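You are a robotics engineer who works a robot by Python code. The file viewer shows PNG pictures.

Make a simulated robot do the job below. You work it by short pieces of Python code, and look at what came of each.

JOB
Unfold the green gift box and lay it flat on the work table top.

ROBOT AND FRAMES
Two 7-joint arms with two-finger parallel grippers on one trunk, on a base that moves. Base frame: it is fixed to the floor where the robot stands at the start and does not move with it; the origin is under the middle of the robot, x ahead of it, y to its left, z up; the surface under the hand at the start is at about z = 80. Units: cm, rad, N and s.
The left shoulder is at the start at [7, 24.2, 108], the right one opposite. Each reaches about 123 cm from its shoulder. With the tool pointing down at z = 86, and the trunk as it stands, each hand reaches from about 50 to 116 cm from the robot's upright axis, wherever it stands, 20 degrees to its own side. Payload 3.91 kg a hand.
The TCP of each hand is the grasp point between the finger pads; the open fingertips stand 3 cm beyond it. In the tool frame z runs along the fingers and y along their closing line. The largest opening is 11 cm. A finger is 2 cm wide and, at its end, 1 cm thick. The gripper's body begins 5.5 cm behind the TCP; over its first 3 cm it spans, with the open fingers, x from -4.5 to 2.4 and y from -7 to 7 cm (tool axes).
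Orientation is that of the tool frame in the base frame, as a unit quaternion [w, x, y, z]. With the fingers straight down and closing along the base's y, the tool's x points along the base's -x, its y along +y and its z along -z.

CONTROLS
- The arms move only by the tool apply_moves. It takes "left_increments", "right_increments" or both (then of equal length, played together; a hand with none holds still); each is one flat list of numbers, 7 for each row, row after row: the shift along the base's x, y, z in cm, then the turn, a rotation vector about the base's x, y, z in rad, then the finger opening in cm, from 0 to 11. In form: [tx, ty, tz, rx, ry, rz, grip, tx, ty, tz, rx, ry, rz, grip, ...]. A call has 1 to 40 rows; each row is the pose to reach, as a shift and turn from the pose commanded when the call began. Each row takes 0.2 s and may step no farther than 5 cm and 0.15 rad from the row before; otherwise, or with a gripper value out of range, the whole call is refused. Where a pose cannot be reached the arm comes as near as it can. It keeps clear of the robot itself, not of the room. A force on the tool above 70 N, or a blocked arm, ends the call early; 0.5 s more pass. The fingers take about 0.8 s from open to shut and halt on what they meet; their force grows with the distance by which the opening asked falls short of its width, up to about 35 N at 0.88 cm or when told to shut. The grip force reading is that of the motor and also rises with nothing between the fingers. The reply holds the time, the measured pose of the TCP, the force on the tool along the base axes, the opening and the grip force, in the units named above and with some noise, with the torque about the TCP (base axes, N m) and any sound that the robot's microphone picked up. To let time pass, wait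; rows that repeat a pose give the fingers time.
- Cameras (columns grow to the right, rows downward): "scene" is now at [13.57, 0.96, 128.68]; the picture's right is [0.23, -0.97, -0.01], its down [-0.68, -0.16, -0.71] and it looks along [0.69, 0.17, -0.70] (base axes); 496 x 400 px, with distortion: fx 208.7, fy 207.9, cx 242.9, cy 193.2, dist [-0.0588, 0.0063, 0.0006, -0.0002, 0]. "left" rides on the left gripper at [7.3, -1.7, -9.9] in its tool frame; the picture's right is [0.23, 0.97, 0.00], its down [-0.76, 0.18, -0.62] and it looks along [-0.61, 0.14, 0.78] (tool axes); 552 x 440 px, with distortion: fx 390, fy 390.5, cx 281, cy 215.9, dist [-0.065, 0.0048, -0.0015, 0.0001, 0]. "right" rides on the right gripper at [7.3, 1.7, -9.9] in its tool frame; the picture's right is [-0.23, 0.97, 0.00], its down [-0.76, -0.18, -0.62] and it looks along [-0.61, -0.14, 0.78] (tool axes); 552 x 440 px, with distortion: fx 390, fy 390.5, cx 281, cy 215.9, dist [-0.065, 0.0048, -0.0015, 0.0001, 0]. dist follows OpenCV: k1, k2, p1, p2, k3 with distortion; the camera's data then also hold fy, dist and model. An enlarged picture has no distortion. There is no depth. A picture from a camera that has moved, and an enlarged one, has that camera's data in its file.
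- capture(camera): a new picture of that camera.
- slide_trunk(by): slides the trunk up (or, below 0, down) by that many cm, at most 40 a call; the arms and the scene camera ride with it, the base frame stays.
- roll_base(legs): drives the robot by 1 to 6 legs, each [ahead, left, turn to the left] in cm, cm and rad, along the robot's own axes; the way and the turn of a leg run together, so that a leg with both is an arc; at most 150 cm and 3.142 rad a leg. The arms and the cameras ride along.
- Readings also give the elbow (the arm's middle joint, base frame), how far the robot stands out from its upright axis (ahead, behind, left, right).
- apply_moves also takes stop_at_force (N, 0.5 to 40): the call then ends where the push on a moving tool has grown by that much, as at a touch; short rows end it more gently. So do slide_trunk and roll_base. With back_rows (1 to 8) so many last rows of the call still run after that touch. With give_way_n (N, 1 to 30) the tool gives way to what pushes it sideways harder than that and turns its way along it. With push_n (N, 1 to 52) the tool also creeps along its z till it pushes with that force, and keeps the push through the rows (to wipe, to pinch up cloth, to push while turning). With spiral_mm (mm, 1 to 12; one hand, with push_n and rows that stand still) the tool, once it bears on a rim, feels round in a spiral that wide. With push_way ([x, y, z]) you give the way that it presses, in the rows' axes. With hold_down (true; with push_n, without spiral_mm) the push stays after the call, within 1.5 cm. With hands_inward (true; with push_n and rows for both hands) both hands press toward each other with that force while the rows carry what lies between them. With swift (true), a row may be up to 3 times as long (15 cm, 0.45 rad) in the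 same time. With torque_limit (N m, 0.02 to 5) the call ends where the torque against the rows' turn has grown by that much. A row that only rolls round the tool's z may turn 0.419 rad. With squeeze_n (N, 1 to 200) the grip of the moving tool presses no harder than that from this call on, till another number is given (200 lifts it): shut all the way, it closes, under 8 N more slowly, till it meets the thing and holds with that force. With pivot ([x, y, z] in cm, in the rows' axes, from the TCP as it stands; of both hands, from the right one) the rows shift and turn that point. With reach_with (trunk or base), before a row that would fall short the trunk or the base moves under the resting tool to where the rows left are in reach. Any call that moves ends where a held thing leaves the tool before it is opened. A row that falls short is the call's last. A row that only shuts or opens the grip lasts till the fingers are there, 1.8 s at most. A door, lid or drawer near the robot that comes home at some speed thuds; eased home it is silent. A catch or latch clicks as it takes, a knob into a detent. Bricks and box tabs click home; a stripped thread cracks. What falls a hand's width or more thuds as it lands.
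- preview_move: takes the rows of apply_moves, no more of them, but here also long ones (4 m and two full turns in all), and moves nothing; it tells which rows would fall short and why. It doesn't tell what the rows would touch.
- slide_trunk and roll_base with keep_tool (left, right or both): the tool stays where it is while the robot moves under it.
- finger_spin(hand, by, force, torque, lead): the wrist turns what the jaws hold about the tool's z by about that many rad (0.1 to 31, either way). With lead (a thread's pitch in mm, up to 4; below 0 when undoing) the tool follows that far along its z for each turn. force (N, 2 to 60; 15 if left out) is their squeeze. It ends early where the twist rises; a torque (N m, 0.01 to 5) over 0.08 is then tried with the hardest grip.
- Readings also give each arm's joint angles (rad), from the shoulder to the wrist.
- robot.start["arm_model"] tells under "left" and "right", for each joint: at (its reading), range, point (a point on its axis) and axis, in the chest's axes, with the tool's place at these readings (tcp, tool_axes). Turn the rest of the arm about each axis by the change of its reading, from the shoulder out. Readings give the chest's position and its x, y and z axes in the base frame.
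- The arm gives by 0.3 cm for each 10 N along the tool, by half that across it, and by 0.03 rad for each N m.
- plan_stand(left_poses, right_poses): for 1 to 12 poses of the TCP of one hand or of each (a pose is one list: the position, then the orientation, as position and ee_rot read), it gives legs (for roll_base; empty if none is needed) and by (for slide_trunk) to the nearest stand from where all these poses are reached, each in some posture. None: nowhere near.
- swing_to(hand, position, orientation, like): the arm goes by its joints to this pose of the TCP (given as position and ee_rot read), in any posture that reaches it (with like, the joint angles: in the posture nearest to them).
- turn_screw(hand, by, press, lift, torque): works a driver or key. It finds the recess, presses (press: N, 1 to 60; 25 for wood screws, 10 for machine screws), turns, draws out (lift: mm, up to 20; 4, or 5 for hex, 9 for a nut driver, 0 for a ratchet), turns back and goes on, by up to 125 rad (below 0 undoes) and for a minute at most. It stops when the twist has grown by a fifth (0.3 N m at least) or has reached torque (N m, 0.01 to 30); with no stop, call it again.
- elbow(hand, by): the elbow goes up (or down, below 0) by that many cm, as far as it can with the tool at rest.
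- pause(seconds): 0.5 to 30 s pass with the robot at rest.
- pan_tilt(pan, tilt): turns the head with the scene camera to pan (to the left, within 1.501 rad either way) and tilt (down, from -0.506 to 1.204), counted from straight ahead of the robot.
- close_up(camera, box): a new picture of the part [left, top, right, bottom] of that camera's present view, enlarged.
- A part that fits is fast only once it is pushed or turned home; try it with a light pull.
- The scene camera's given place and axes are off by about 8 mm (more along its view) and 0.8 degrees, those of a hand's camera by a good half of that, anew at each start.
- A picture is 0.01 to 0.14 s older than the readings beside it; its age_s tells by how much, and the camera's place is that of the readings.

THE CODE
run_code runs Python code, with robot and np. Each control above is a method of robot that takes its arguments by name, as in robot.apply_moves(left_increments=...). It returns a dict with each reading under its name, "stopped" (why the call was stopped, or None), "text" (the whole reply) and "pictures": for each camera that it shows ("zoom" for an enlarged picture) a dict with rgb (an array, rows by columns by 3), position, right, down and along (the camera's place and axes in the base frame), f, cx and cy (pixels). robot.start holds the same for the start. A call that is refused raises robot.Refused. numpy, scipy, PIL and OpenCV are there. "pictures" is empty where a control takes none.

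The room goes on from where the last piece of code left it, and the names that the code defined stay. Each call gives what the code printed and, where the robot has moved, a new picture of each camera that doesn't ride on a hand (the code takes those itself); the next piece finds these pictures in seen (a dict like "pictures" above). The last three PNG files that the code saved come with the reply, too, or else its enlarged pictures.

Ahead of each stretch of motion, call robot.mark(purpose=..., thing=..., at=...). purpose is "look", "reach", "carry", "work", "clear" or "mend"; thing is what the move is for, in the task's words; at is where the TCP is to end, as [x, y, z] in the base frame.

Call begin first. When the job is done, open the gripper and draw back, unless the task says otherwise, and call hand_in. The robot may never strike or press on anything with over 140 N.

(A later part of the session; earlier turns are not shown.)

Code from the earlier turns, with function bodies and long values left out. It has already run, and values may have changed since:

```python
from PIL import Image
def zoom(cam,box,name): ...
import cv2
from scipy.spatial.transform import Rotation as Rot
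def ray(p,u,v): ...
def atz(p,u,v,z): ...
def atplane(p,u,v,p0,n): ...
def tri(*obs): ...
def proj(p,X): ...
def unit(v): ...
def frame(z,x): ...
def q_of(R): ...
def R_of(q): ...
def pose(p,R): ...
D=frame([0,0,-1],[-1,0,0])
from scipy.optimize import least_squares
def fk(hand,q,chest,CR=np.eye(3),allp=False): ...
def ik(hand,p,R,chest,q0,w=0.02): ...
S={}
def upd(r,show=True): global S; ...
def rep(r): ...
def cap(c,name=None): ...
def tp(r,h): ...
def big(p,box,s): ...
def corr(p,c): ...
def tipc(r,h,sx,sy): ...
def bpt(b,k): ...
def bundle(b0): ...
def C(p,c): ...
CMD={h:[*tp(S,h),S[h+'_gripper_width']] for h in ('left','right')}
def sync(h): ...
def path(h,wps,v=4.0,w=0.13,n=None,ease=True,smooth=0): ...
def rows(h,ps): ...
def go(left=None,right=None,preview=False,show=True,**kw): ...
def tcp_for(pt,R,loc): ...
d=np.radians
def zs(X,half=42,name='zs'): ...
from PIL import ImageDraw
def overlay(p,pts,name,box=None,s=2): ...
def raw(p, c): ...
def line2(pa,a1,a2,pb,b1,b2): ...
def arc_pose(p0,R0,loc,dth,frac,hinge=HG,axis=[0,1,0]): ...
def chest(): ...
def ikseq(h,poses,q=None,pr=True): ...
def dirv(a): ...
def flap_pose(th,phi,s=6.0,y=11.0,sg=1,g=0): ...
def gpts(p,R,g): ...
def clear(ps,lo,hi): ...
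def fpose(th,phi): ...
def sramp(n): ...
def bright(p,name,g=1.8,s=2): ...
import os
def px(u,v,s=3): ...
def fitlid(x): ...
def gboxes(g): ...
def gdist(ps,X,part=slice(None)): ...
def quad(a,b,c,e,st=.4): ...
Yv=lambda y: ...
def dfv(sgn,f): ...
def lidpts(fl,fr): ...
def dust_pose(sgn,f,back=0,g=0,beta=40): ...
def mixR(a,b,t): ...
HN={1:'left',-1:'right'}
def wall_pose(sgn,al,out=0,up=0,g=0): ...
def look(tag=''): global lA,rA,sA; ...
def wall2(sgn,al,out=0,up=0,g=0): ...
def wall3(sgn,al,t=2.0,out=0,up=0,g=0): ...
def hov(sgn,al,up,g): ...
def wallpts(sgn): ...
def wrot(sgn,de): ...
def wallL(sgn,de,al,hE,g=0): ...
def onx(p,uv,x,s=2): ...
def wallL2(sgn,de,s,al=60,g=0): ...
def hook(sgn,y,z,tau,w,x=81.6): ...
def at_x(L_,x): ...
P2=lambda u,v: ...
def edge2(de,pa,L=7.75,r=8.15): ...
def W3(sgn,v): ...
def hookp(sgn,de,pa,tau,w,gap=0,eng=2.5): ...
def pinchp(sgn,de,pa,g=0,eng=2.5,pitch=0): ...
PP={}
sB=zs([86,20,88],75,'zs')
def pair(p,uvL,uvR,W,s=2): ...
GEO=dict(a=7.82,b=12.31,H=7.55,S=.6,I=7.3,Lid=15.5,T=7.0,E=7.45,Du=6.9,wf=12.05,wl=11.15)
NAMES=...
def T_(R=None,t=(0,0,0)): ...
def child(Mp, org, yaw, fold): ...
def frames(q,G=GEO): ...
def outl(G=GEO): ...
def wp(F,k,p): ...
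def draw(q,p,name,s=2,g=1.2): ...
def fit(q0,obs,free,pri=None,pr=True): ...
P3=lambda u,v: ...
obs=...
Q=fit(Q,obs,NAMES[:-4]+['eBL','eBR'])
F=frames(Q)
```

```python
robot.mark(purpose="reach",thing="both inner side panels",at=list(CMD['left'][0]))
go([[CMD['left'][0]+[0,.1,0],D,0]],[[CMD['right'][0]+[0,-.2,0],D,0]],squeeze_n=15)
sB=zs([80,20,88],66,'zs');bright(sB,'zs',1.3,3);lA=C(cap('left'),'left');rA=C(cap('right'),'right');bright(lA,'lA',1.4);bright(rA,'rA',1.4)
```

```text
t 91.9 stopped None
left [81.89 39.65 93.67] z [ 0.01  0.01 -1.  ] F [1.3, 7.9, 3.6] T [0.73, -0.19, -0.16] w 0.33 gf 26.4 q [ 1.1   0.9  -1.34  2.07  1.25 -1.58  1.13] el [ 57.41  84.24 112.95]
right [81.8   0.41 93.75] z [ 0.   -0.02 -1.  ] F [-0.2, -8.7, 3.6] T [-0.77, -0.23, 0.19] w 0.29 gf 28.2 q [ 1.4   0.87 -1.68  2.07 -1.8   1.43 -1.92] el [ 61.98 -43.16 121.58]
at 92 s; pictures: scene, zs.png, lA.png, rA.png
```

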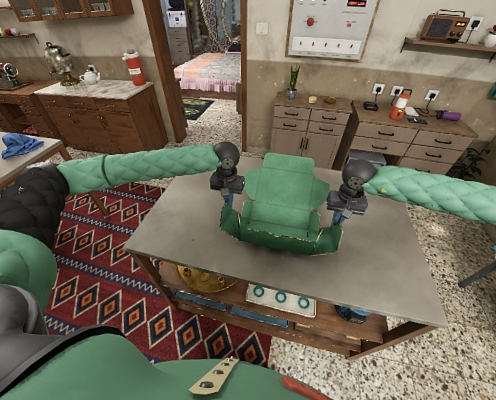

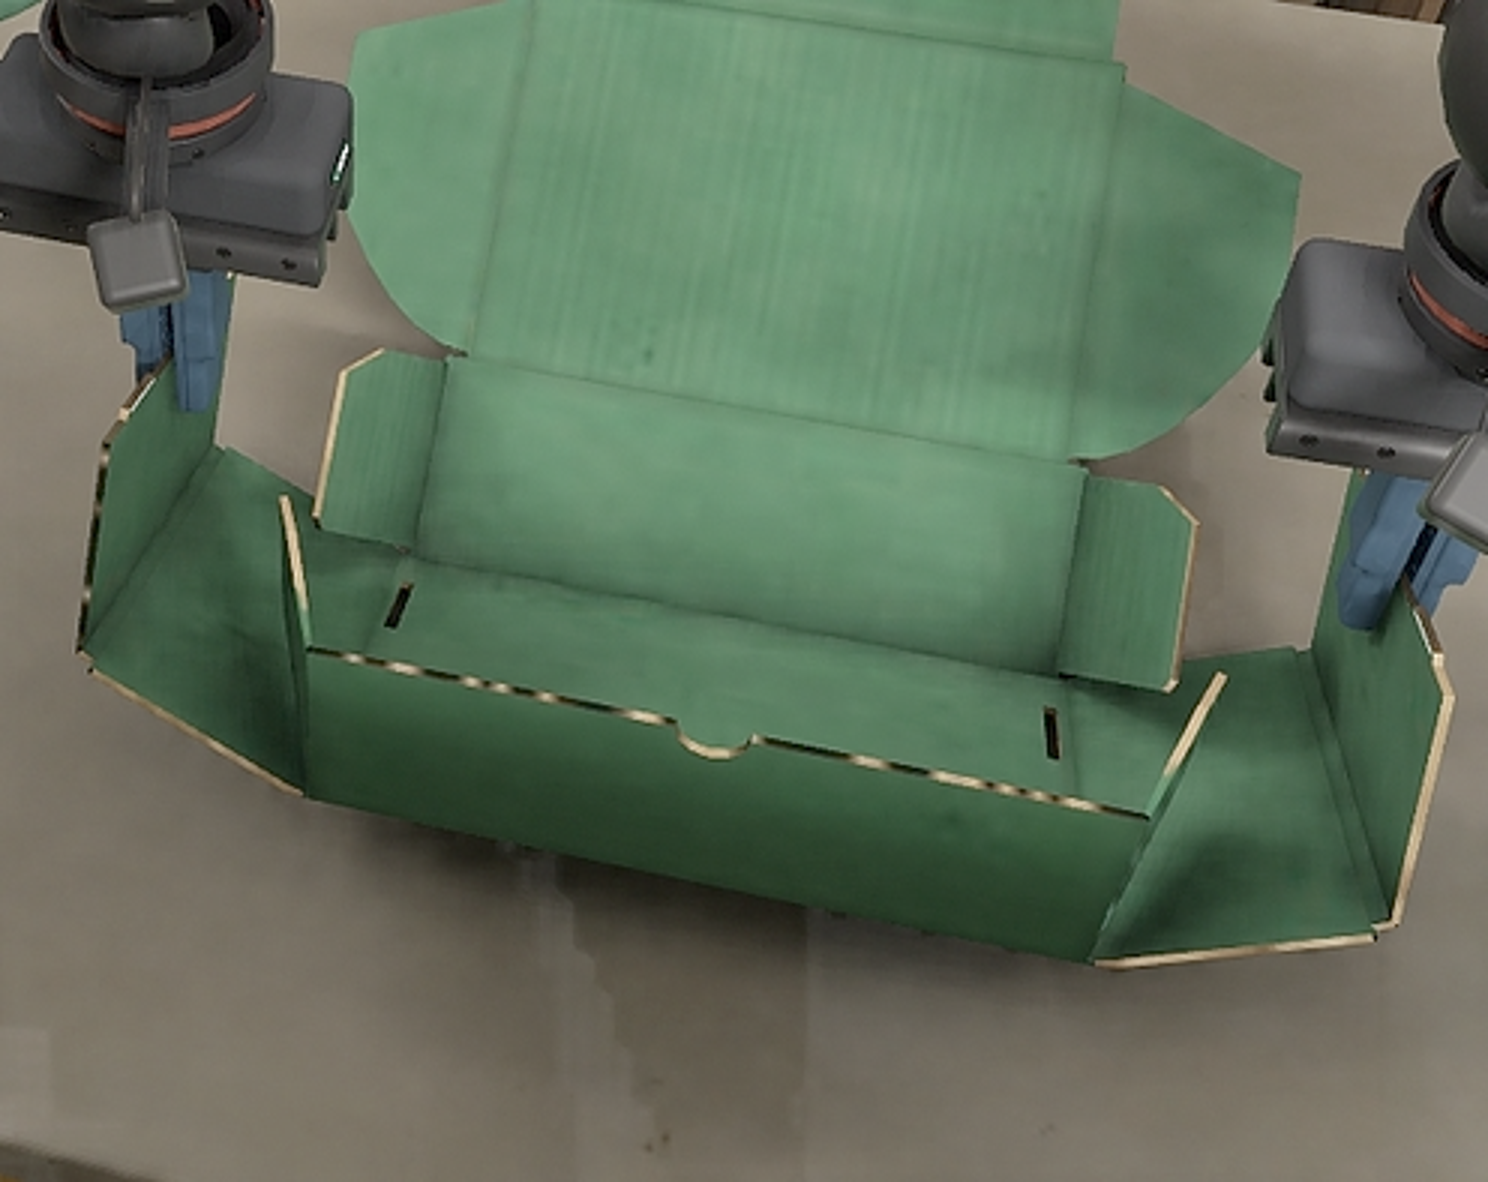

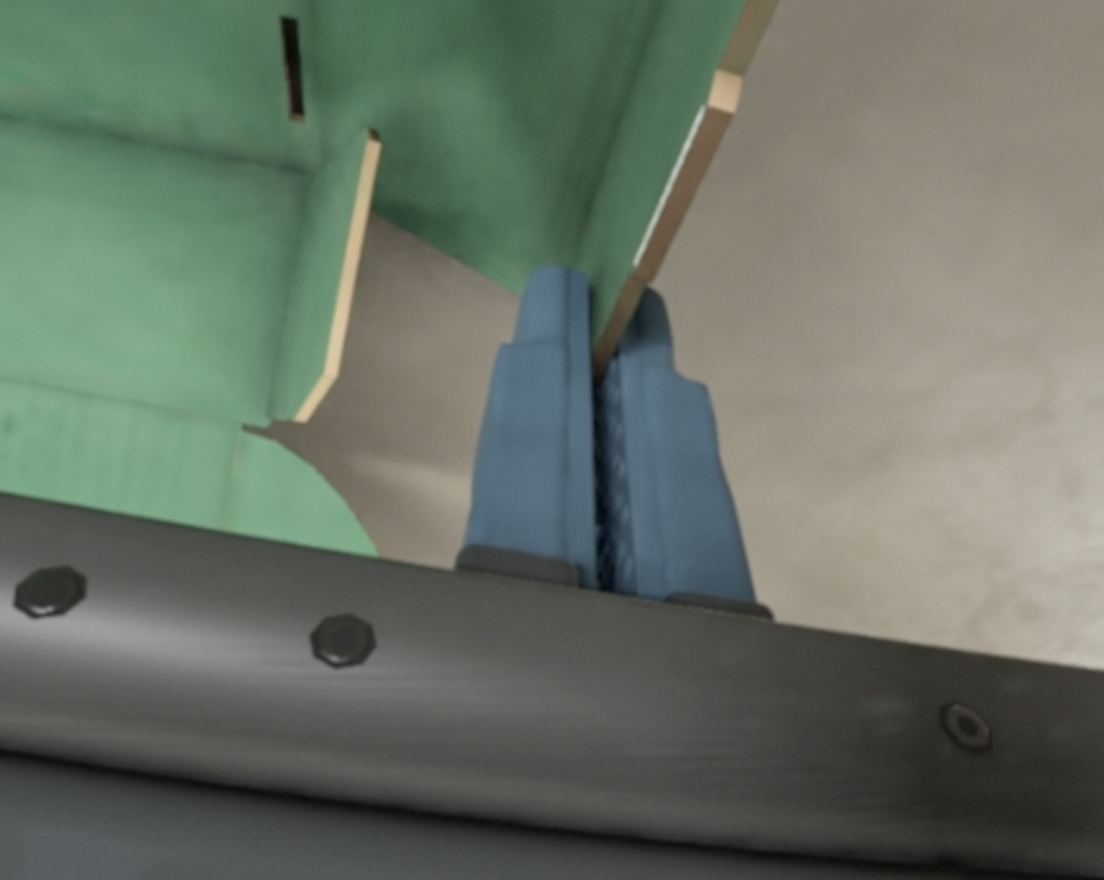

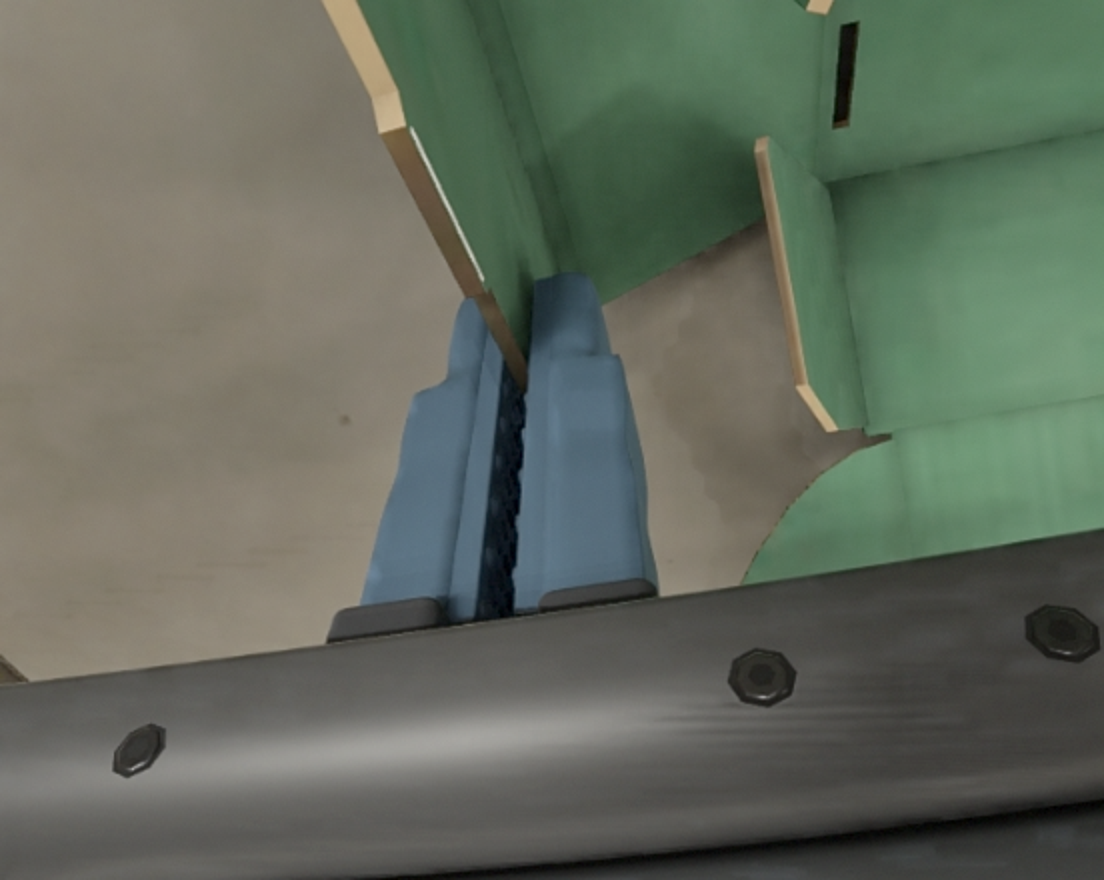

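```python
obs=[(sB,P3(303,795),'sideL',(0,7.96)),(sB,P3(1096,965),'sideR',(0,-7.96)),(sB,P3(92,670),'sideL',(7.55,7.96)),(sB,P3(1374,939),'sideR',(7.55,-7.96)),
 (sB,P3(224,447),'sideL',(7.55,-7.96)),(sB,P3(1295,646),'sideR',(7.55,7.96)),
 (sB,P3(82,650),'inL',(0,7.5)),(sB,P3(1394,924),'inR',(0,-7.5)),(sB,P3(106,446),'inL',(7.3,7.5)),(sB,P3(1449,697),'inR',(7.3,-7.5)),
 (sB,P3(310,651),'front',(7.55,-12.05)),(sB,P3(1149,817),'front',(7.55,12.05)),(sB,P3(450,358),'back',(7.55,12.05)),(sB,P3(1086,466),'back',(7.55,-12.05)),
 (sB,P3(1125,65),'lid',(15.5,-11.2)),
 (lA,P2(308,173),'back',(0,12.05)),(rA,P2(830,182),'back',(0,-12.05)),(lA,P2(268,424),'back',(7.55,12.05)),(rA,P2(867,435),'back',(7.55,-12.05)),
 (lA,P2(728,73),'inL',(7.3,5.9)),(rA,P2(385,95),'inR',(7.3,-5.9)),(lA,P2(641,278),'inL',(7.3,2.5)),(rA,P2(483,294),'inR',(7.3,-2.5))]
Q['s2L']=40;Q['s2R']=50
Q=fit(Q,obs,['x','y','z','rx','ry','rz','front','back','lid','sideL','s1L','s2L','sideR','s1R','s2R'])
F=frames(Q);draw(Q,sB,'m1',3)
def Mtool(h): P,R=tp(S,h);return T_(R,P)
for h,k in (('left','inL'),('right','inR')):
    M=np.linalg.inv(F[k])@Mtool(h);print(M[:3])
print([wp(F,'base',v) for v in outl()['base']])
```

```text
{'x': 77.5, 'y': 20.1, 'z': 83.6, 'rx': -0.1, 'ry': 21.5, 'rz': 0.1, 'front': 66.9, 'back': 55.3, 'lid': 0.6, 'tuck': 4.2, 'dustL': -2.3, 'dustR': -5.9, 'sideL': 21.9, 's1L': 22.4, 's2L': 48.0, 'sideR': 21.3, 's1R': 24.2, 's2R': 46.5, 'eFL': 70, 'eFR': 70, 'eBL': 71.1, 'eBR': 72.1}
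res mm [2.5 3.6 1.3 2.  3.  0.8 2.2 3.5 0.5 0.8 1.5 1.2 1.  2.6 0.3 1.6 0.4 0.9 0.4 3.4 5.2 0.5 1.6]
[[-0.37 -0.03 -0.93  7.76]
 [ 0.93  0.   -0.37 -0.44]
 [ 0.02 -1.    0.03 -0.08]]
[[-0.37  0.02 -0.93  7.79]
 [-0.93  0.01  0.37  0.28]
 [ 0.02  1.    0.02 -0.25]]
[array([70.23,  7.81, 86.52]), array([84.77,  7.83, 80.78]), array([84.73, 32.45, 80.74]), array([70.18, 32.43, 86.48])]
at 92 s; pictures: m1.png
```

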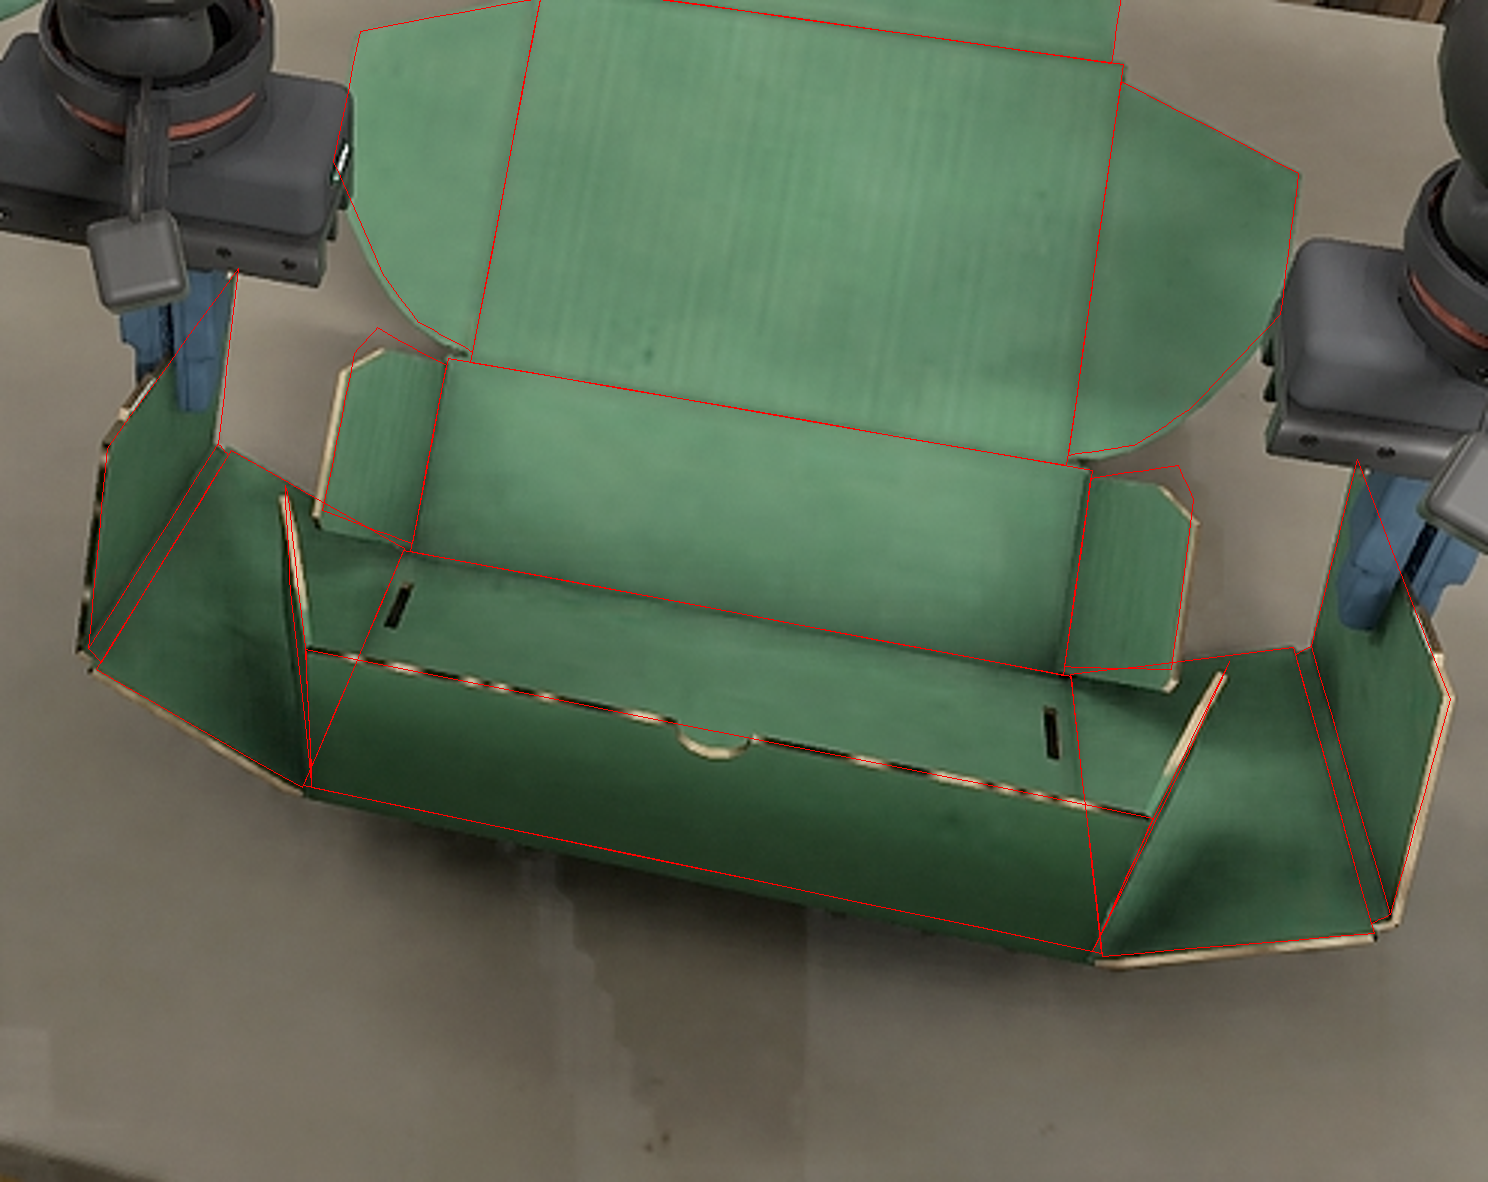

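```python
REL={h:np.linalg.inv(F[k])@Mtool(h) for h,k in (('left','inL'),('right','inR'))}
def grip_from(q,g=0):
    F=frames(q);o={}
    for h,k in (('left','inL'),('right','inR')):
        M=F[k]@REL[h];o[h]=[M[:3,3],Rot.from_matrix(M[:3,:3]),g]
    return o
def qmix(a,b,t): return {k:a[k]+(b[k]-a[k])*t for k in a}
def settle(q,zlow):
    F=frames(q);q=dict(q);q['z']+=zlow-min(wp(F,'base',v)[2] for v in outl()['base']);return q
QA=dict(Q);QA.update(x=79.5,y=20.0,rx=0,ry=0,rz=0,sideL=54,sideR=54,s1L=0,s1R=0,s2L=-38,s2R=-38)
qs=[settle(qmix(Q,QA,t),80.75+.3*min(1,6*t)) for t in sramp(16)]
GP=[grip_from(q) for q in qs];PL=[g['left'] for g in GP];PR=[g['right'] for g in GP]
print(PL[0][0],CMD['left'][0],PR[0][0],CMD['right'][0],PL[-1][0],PL[-1][1].as_matrix()[:,2],gpts(*PL[-1])[:,2].min())
r=go(PL,PR,preview=True)
ikseq('right',PR[3::3]);ikseq('left',PL[3::3])
if 'every row' in r['text']:
    robot.mark(purpose="work",thing="unroll both side walls",at=list(PL[-1][0]))
    go(PL[:10],PR[:10])
    sB=zs([80,20,86],75,'zs');bright(sB,'zs',1.3,3);lA=C(cap('left'),'left');rA=C(cap('right'),'right');bright(lA,'lA',1.4);bright(rA,'rA',1.4)
```

```text
[81.88 39.86 93.79] [81.9  39.41 93.69] [81.79  0.19 93.87] [81.9   0.36 93.69] [79.94 44.58 89.71] [ 0.37 -0.9  -0.23] 83.98000778763502
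16 rows every row is in reach
[81.55 -1.44 94.29] [ 1.33  1.02 -1.62  2.12 -1.79  1.15 -1.93] 0.0 0.0 el [ 54.98 -48.9  120.88] wr [ 79.78  -6.2  112.6 ]
[81.07 -2.96 93.82] [ 1.24  1.14 -1.58  2.14 -1.74  0.85 -1.99] 0.0 0.0 el [ 49.1  -52.27 120.1 ] wr [ 77.43 -12.25 109.99]
[80.51 -4.06 92.69] [ 1.12  1.22 -1.55  2.13 -1.57  0.52 -2.19] 0.0 0.0 el [ 44.45 -54.21 119.12] wr [ 75.17 -17.15 105.39]
[80.02 -4.63 91.  ] [ 0.74  1.23 -1.23  2.08 -1.05  0.35 -2.77] 0.0 0.0 el [ 39.82 -54.54 113.8 ] wr [ 73.45 -20.48  99.16]
[79.78 -4.66 89.55] [ 0.16  1.04 -0.58  2.02 -0.98  0.52 -2.97] 0.0 0.0 el [ 32.22 -50.36 100.47] wr [ 72.78 -21.72  94.09]
[81.67 41.44 94.27] [ 1.02  1.02 -1.25  2.12  1.29 -1.31  1.15] 0.0 0.0 el [ 52.    87.94 113.15] wr [ 79.79  46.32 112.54]
[81.21 42.92 93.86] [ 0.91  1.13 -1.19  2.14  1.37 -0.98  1.09] 0.0 0.0 el [ 46.16  91.2  113.57] wr [ 77.45  52.31 109.95]
[80.66 44.   92.78] [ 0.78  1.21 -1.15  2.12  1.54 -0.64  0.91] 0.0 0.0 el [ 41.41  93.12 113.68] wr [ 75.21  57.16 105.36]
[80.17 44.56 91.13] [ 0.48  1.19 -0.92  2.07  1.97 -0.45  0.44] 0.0 0.0 el [ 36.96  93.01 109.56] wr [73.52 60.45 99.14]
[79.94 44.58 89.71] [ 0.19  1.08 -0.62  2.01  2.26 -0.5   0.09] 0.0 0.0 el [ 32.65  90.38 102.1 ] wr [72.85 61.66 94.08]
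t 94.4 stopped None
left [80.63 44.29 92.76] z [ 0.29 -0.69 -0.66] F [-1.3, 3.9, 3.9] T [0.07, 0.0, -0.15] w 0.27 gf 12.7 q [ 0.74  1.2  -1.11  2.1   1.57 -0.64  0.87] el [ 40.77  93.63 113.33]
right [80.32 -4.02 92.83] z [ 0.28  0.68 -0.67] F [-0.2, -3.0, 3.7] T [-0.11, -0.1, 0.02] w 0.26 gf 14.2 q [ 1.1   1.21 -1.52  2.13 -1.61  0.54 -2.15] el [ 45.12 -53.39 118.74]
at 95 s; pictures: scene, zs.png, lA.png, rA.png
```

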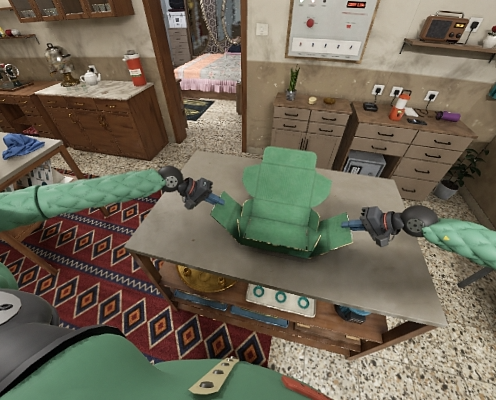

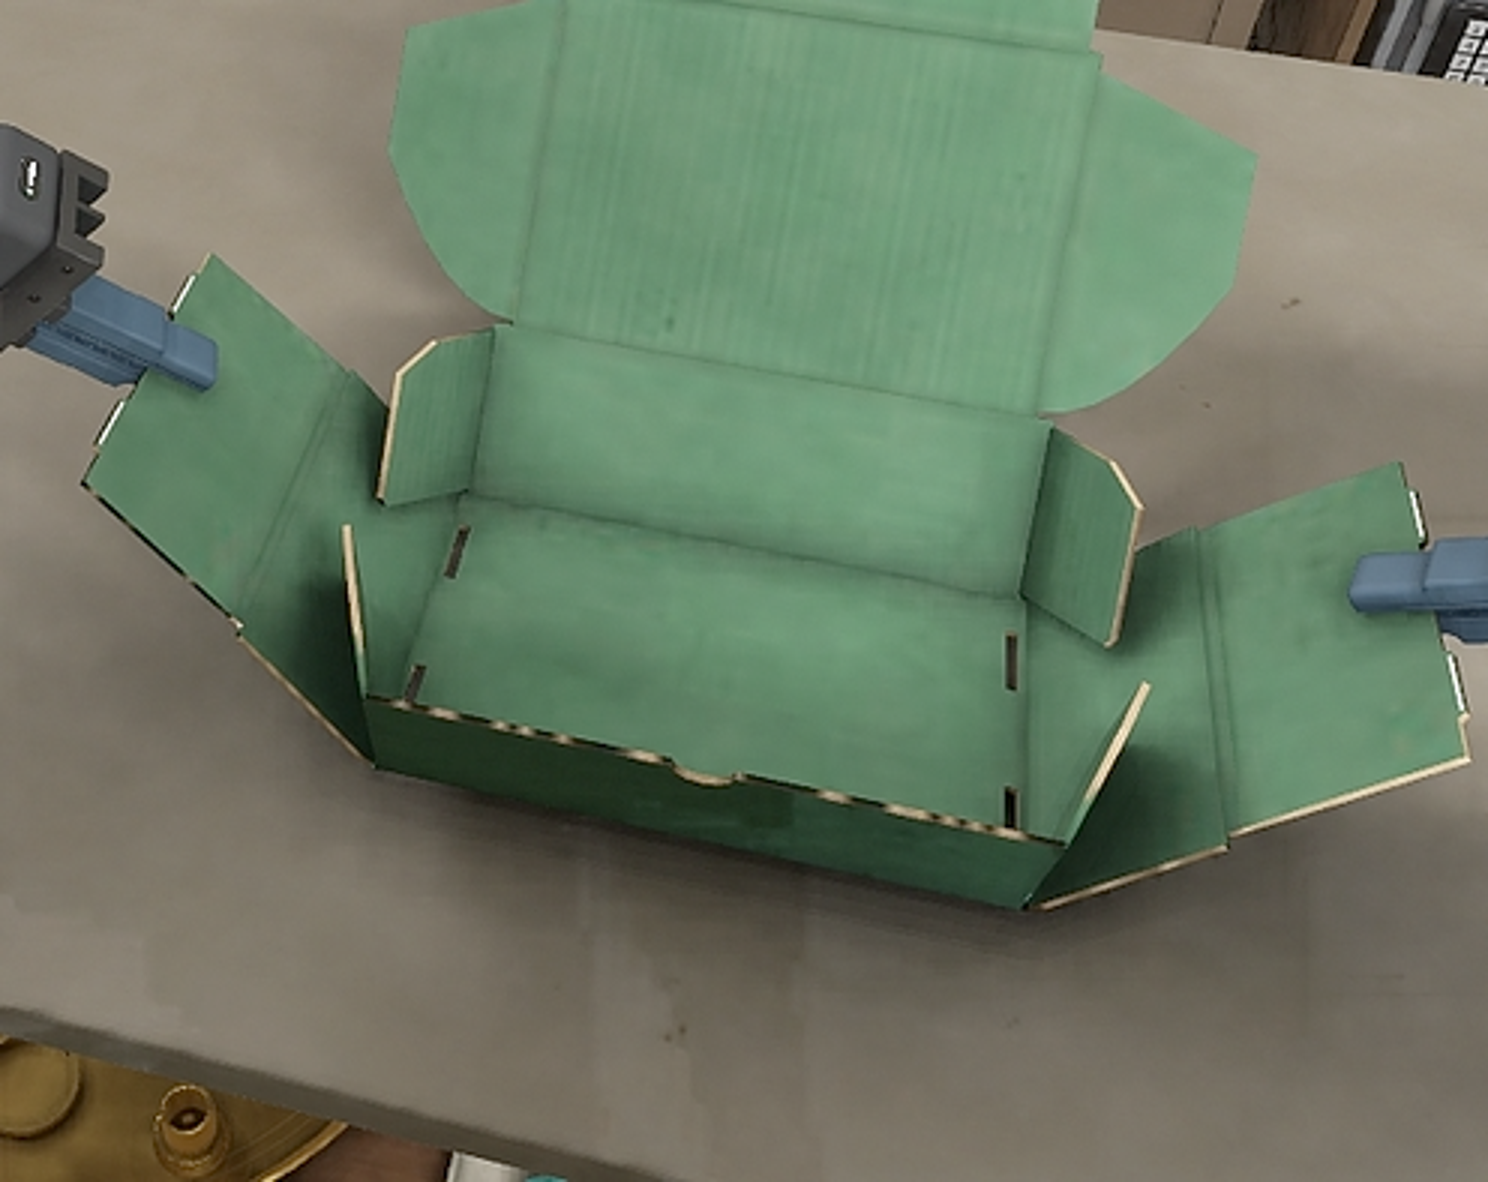

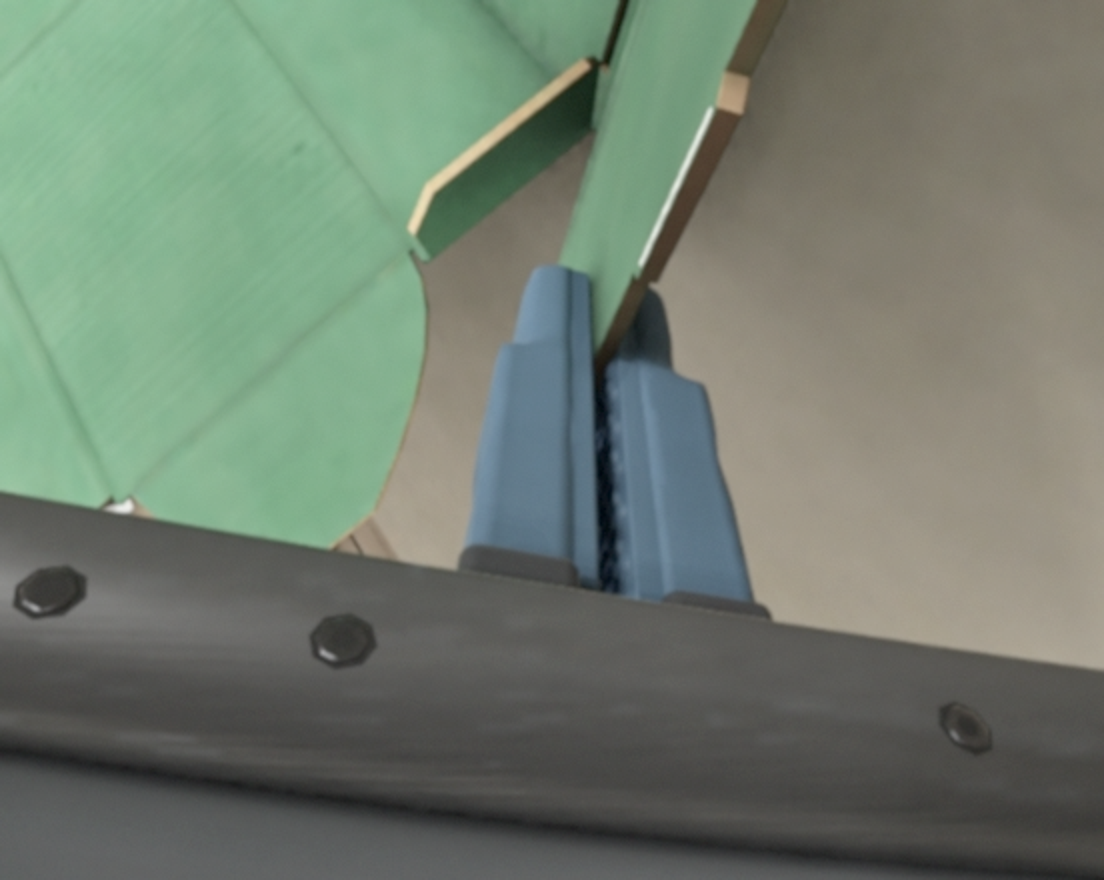

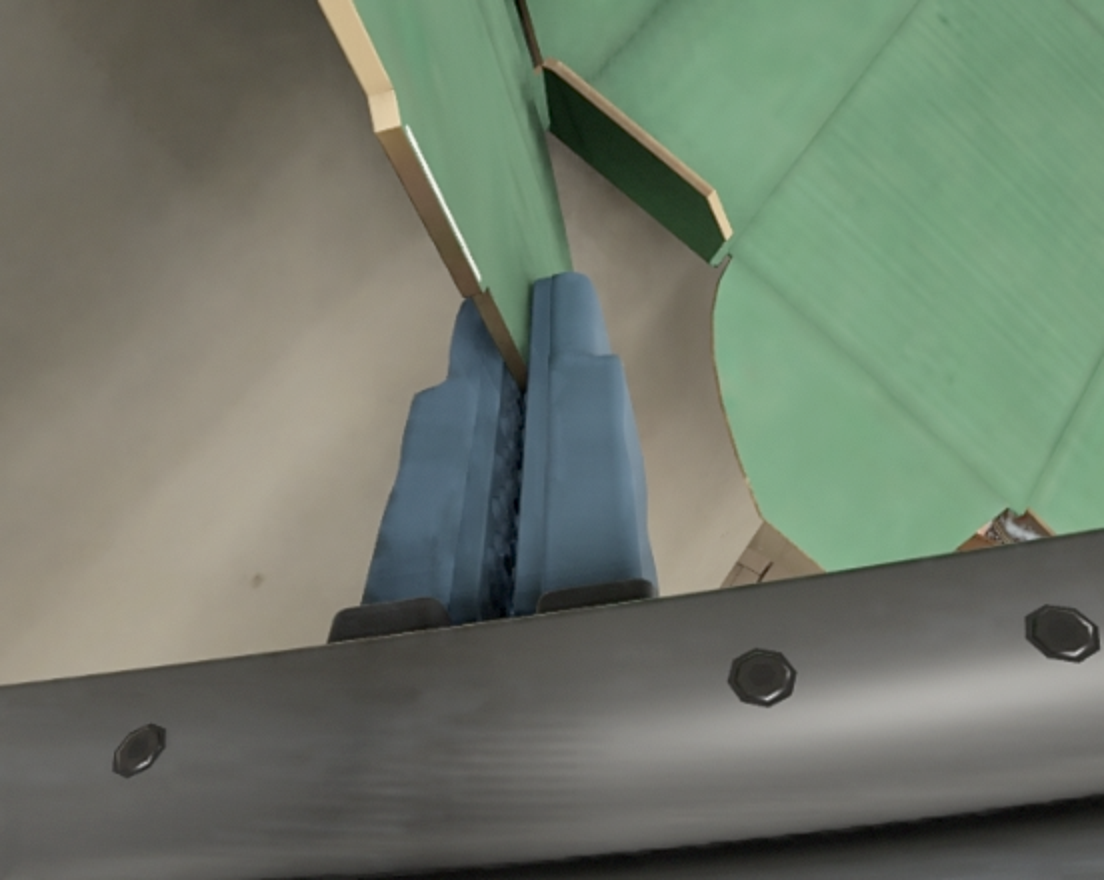

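```python
PL2=[[p+[0,0,.3],R,g] for p,R,g in PL[10:]];PR2=[[p+[0,0,.3],R,g] for p,R,g in PR[10:]]
go(PL2,PR2)
sB=zs([80,20,85],78,'zs');bright(sB,'zs',1.3,3)
F=frames(qs[-1])
e1=zs(wp(F,'stripL',(0,7.5)),41,'t');e2=zs(wp(F,'stripR',(0,-7.5)),41,'t');os.remove('t.png')
def endview(e1,e2,XL,XR,name='ends'):
    im=Image.new('RGB',(1400,700))
    for i,(e,X) in enumerate(((e1,XL),(e2,XR))):
        u_,v_=proj(e,X)[0].astype(int);im.paste(big(e,(u_-50,v_-50,u_+50,v_+50),7),(700*i,0))
    im.save(name+'.png')
endview(e1,e2,wp(F,'stripL',(0,7.5)),wp(F,'stripR',(0,-7.5)))
```

```text
t 96.8 stopped None
left [79.95 44.56 89.94] z [ 0.37 -0.9  -0.23] F [-0.1, 1.9, 0.5] T [0.1, -0.05, 0.07] w 0.25 gf 12.6 q [ 0.27  1.12 -0.73  2.    2.4  -0.47 -0.02] el [ 34.39  91.77 104.23]
right [79.6  -4.55 89.8 ] z [ 0.37  0.9  -0.25] F [-0.8, -2.1, -0.4] T [-0.02, -0.03, 0.16] w 0.23 gf 13.3 q [ 0.24  1.09 -0.68  2.03 -0.95  0.47 -2.96] el [ 34.47 -50.94 102.54]
at 97 s; pictures: scene, zs.png, ends.png
```

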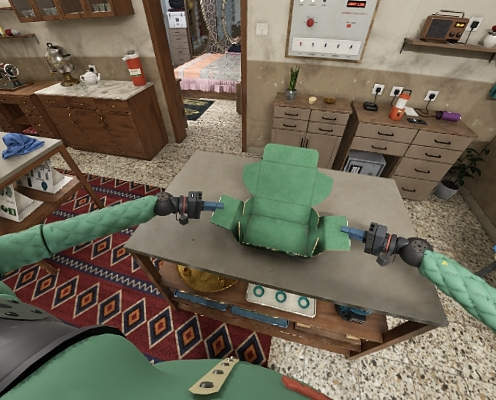

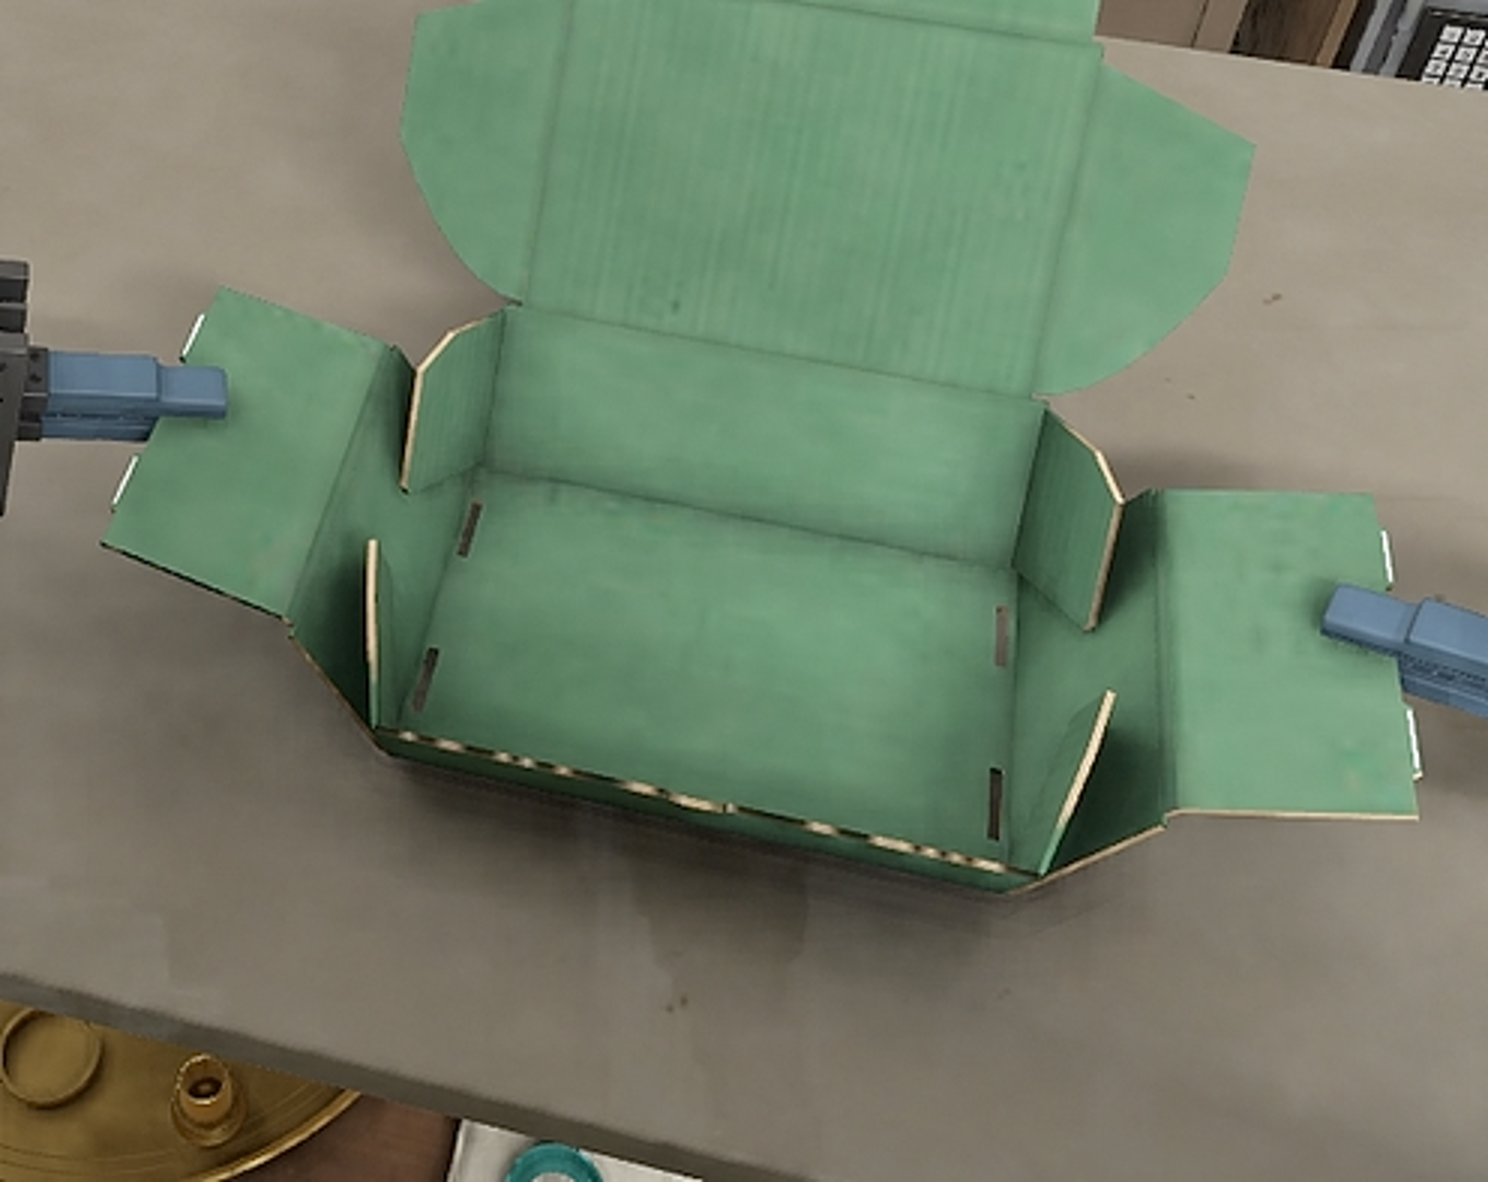

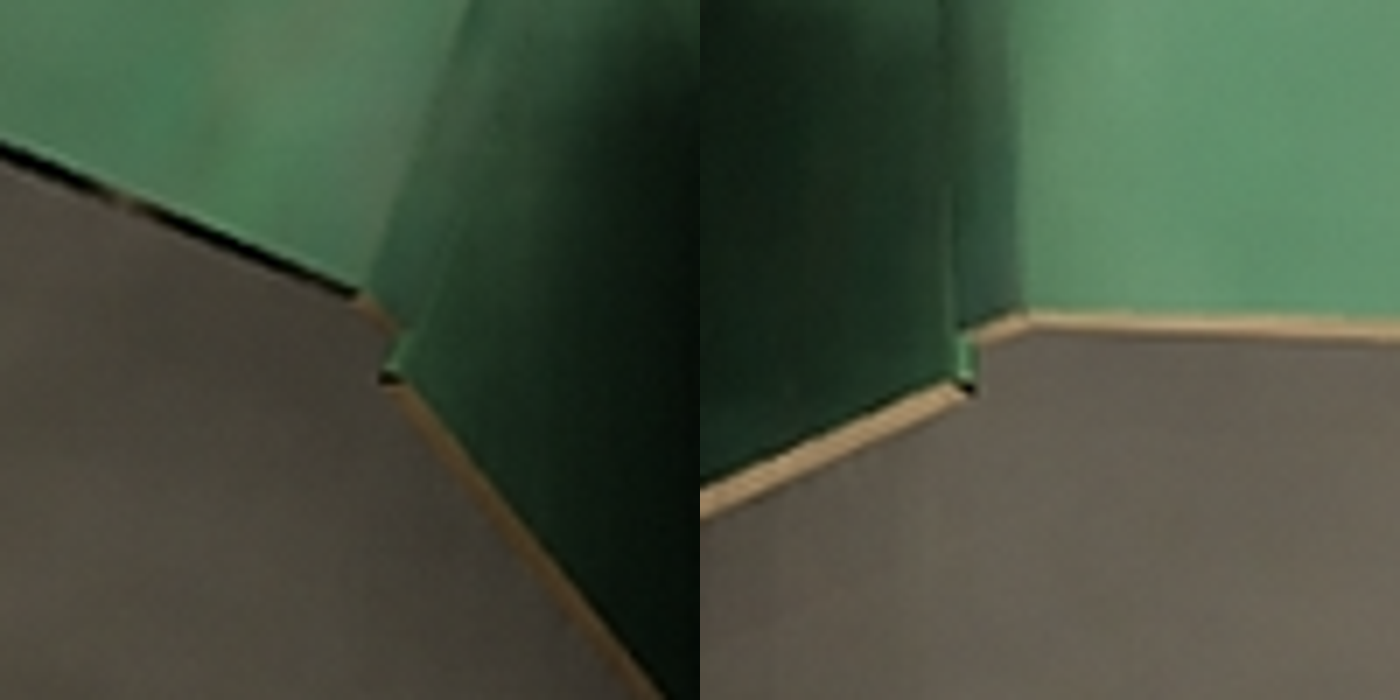

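```python
PP={}
for s_ in (1,-1):
    p,R,g=CMD[HN[s_]];z_=R.as_matrix()[:,2]
    end=[np.array([79.5,20+s_*19.5,94]),D,0]
    PP[s_]=[[p,R,3]]+path(HN[s_],[(p-4.5*z_+[0,0,1],mixR(R,D,.12),3),(np.array([79.3,20+s_*27,96]),mixR(R,D,.55),1.5),end],n=13,smooth=1)
    for i,q_ in enumerate(PP[s_]): q_[2]=[3,3,3,3,3,3,2.4,1.8,1.2,.6,0,0,0,0][i]
qq=dict(qs[-1]);qq.update(z=80.3,sideL=42,sideR=42,s1L=15,s1R=15,s2L=-24,s2R=-24,eFL=68,eFR=68)
def blankpts(q,skip=()):
    F=frames(q);P=[]
    for k,o in outl().items():
        if k in skip: continue
        o=np.array(o,float);lo,hi=o.min(0),o.max(0)
        U,V=np.meshgrid(np.linspace(lo[0],hi[0],int((hi[0]-lo[0])/.5)+2),np.linspace(lo[1],hi[1],int((hi[1]-lo[1])/.5)+2))
        pts=[(a,b) for a,b in zip(U.ravel(),V.ravel()) if cv2.pointPolygonTest(o.astype(np.float32),(float(a),float(b)),True)>-.05]
        pts=np.array(pts);P.append((F[k]@np.c_[pts,np.zeros(len(pts)),np.ones(len(pts))].T).T[:,:3])
    return np.vstack(P)
X=blankpts(qq);print(gdist(PP[1],X),gdist(PP[-1],X))
r=go(PP[1],PP[-1],preview=True)
if 'every row' in r['text']:
    robot.mark(purpose="reach",thing="the unrolled side walls, to press them down",at=list(PP[1][-1][0]))
    go(PP[1],PP[-1])
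    sB=zs([80,20,85],78,'zs');bright(sB,'zs',1.3,3);lA=C(cap('left'),'left');rA=C(cap('right'),'right');bright(lA,'lA',1.4);bright(rA,'rA',1.4)
```

```text
[0.4, 0.7, 1.0, 1.7, 2.0, 2.4, 2.8, 3.0, 2.6, 2.1, 2.4, 2.7, 2.9, 3.1] [0.6, 0.9, 1.2, 1.8, 2.1, 2.4, 2.8, 3.0, 2.6, 2.1, 2.4, 2.7, 2.9, 3.1]
14 rows every row is in reach
t 101.3 stopped None
left [79.6  39.58 93.71] z [ 0.  0. -1.] F [0.2, -0.6, 0.7] T [0.05, 0.03, 0.01] w 0.01 gf 12.9 q [ 1.04  0.91 -1.27  2.12  1.23 -1.61  1.15] el [ 56.27  84.55 111.14]
right [79.64  0.68 93.9 ] z [-0.   -0.01 -1.  ] F [0.9, -0.5, -0.1] T [-0.03, 0.03, 0.0] w 0.0 gf 17.1 q [ 0.9   0.83 -1.09  2.12 -1.98  1.76 -1.99] el [ 56.41 -41.69 105.52]
at 101 s; pictures: scene, zs.png, lA.png, rA.png
```

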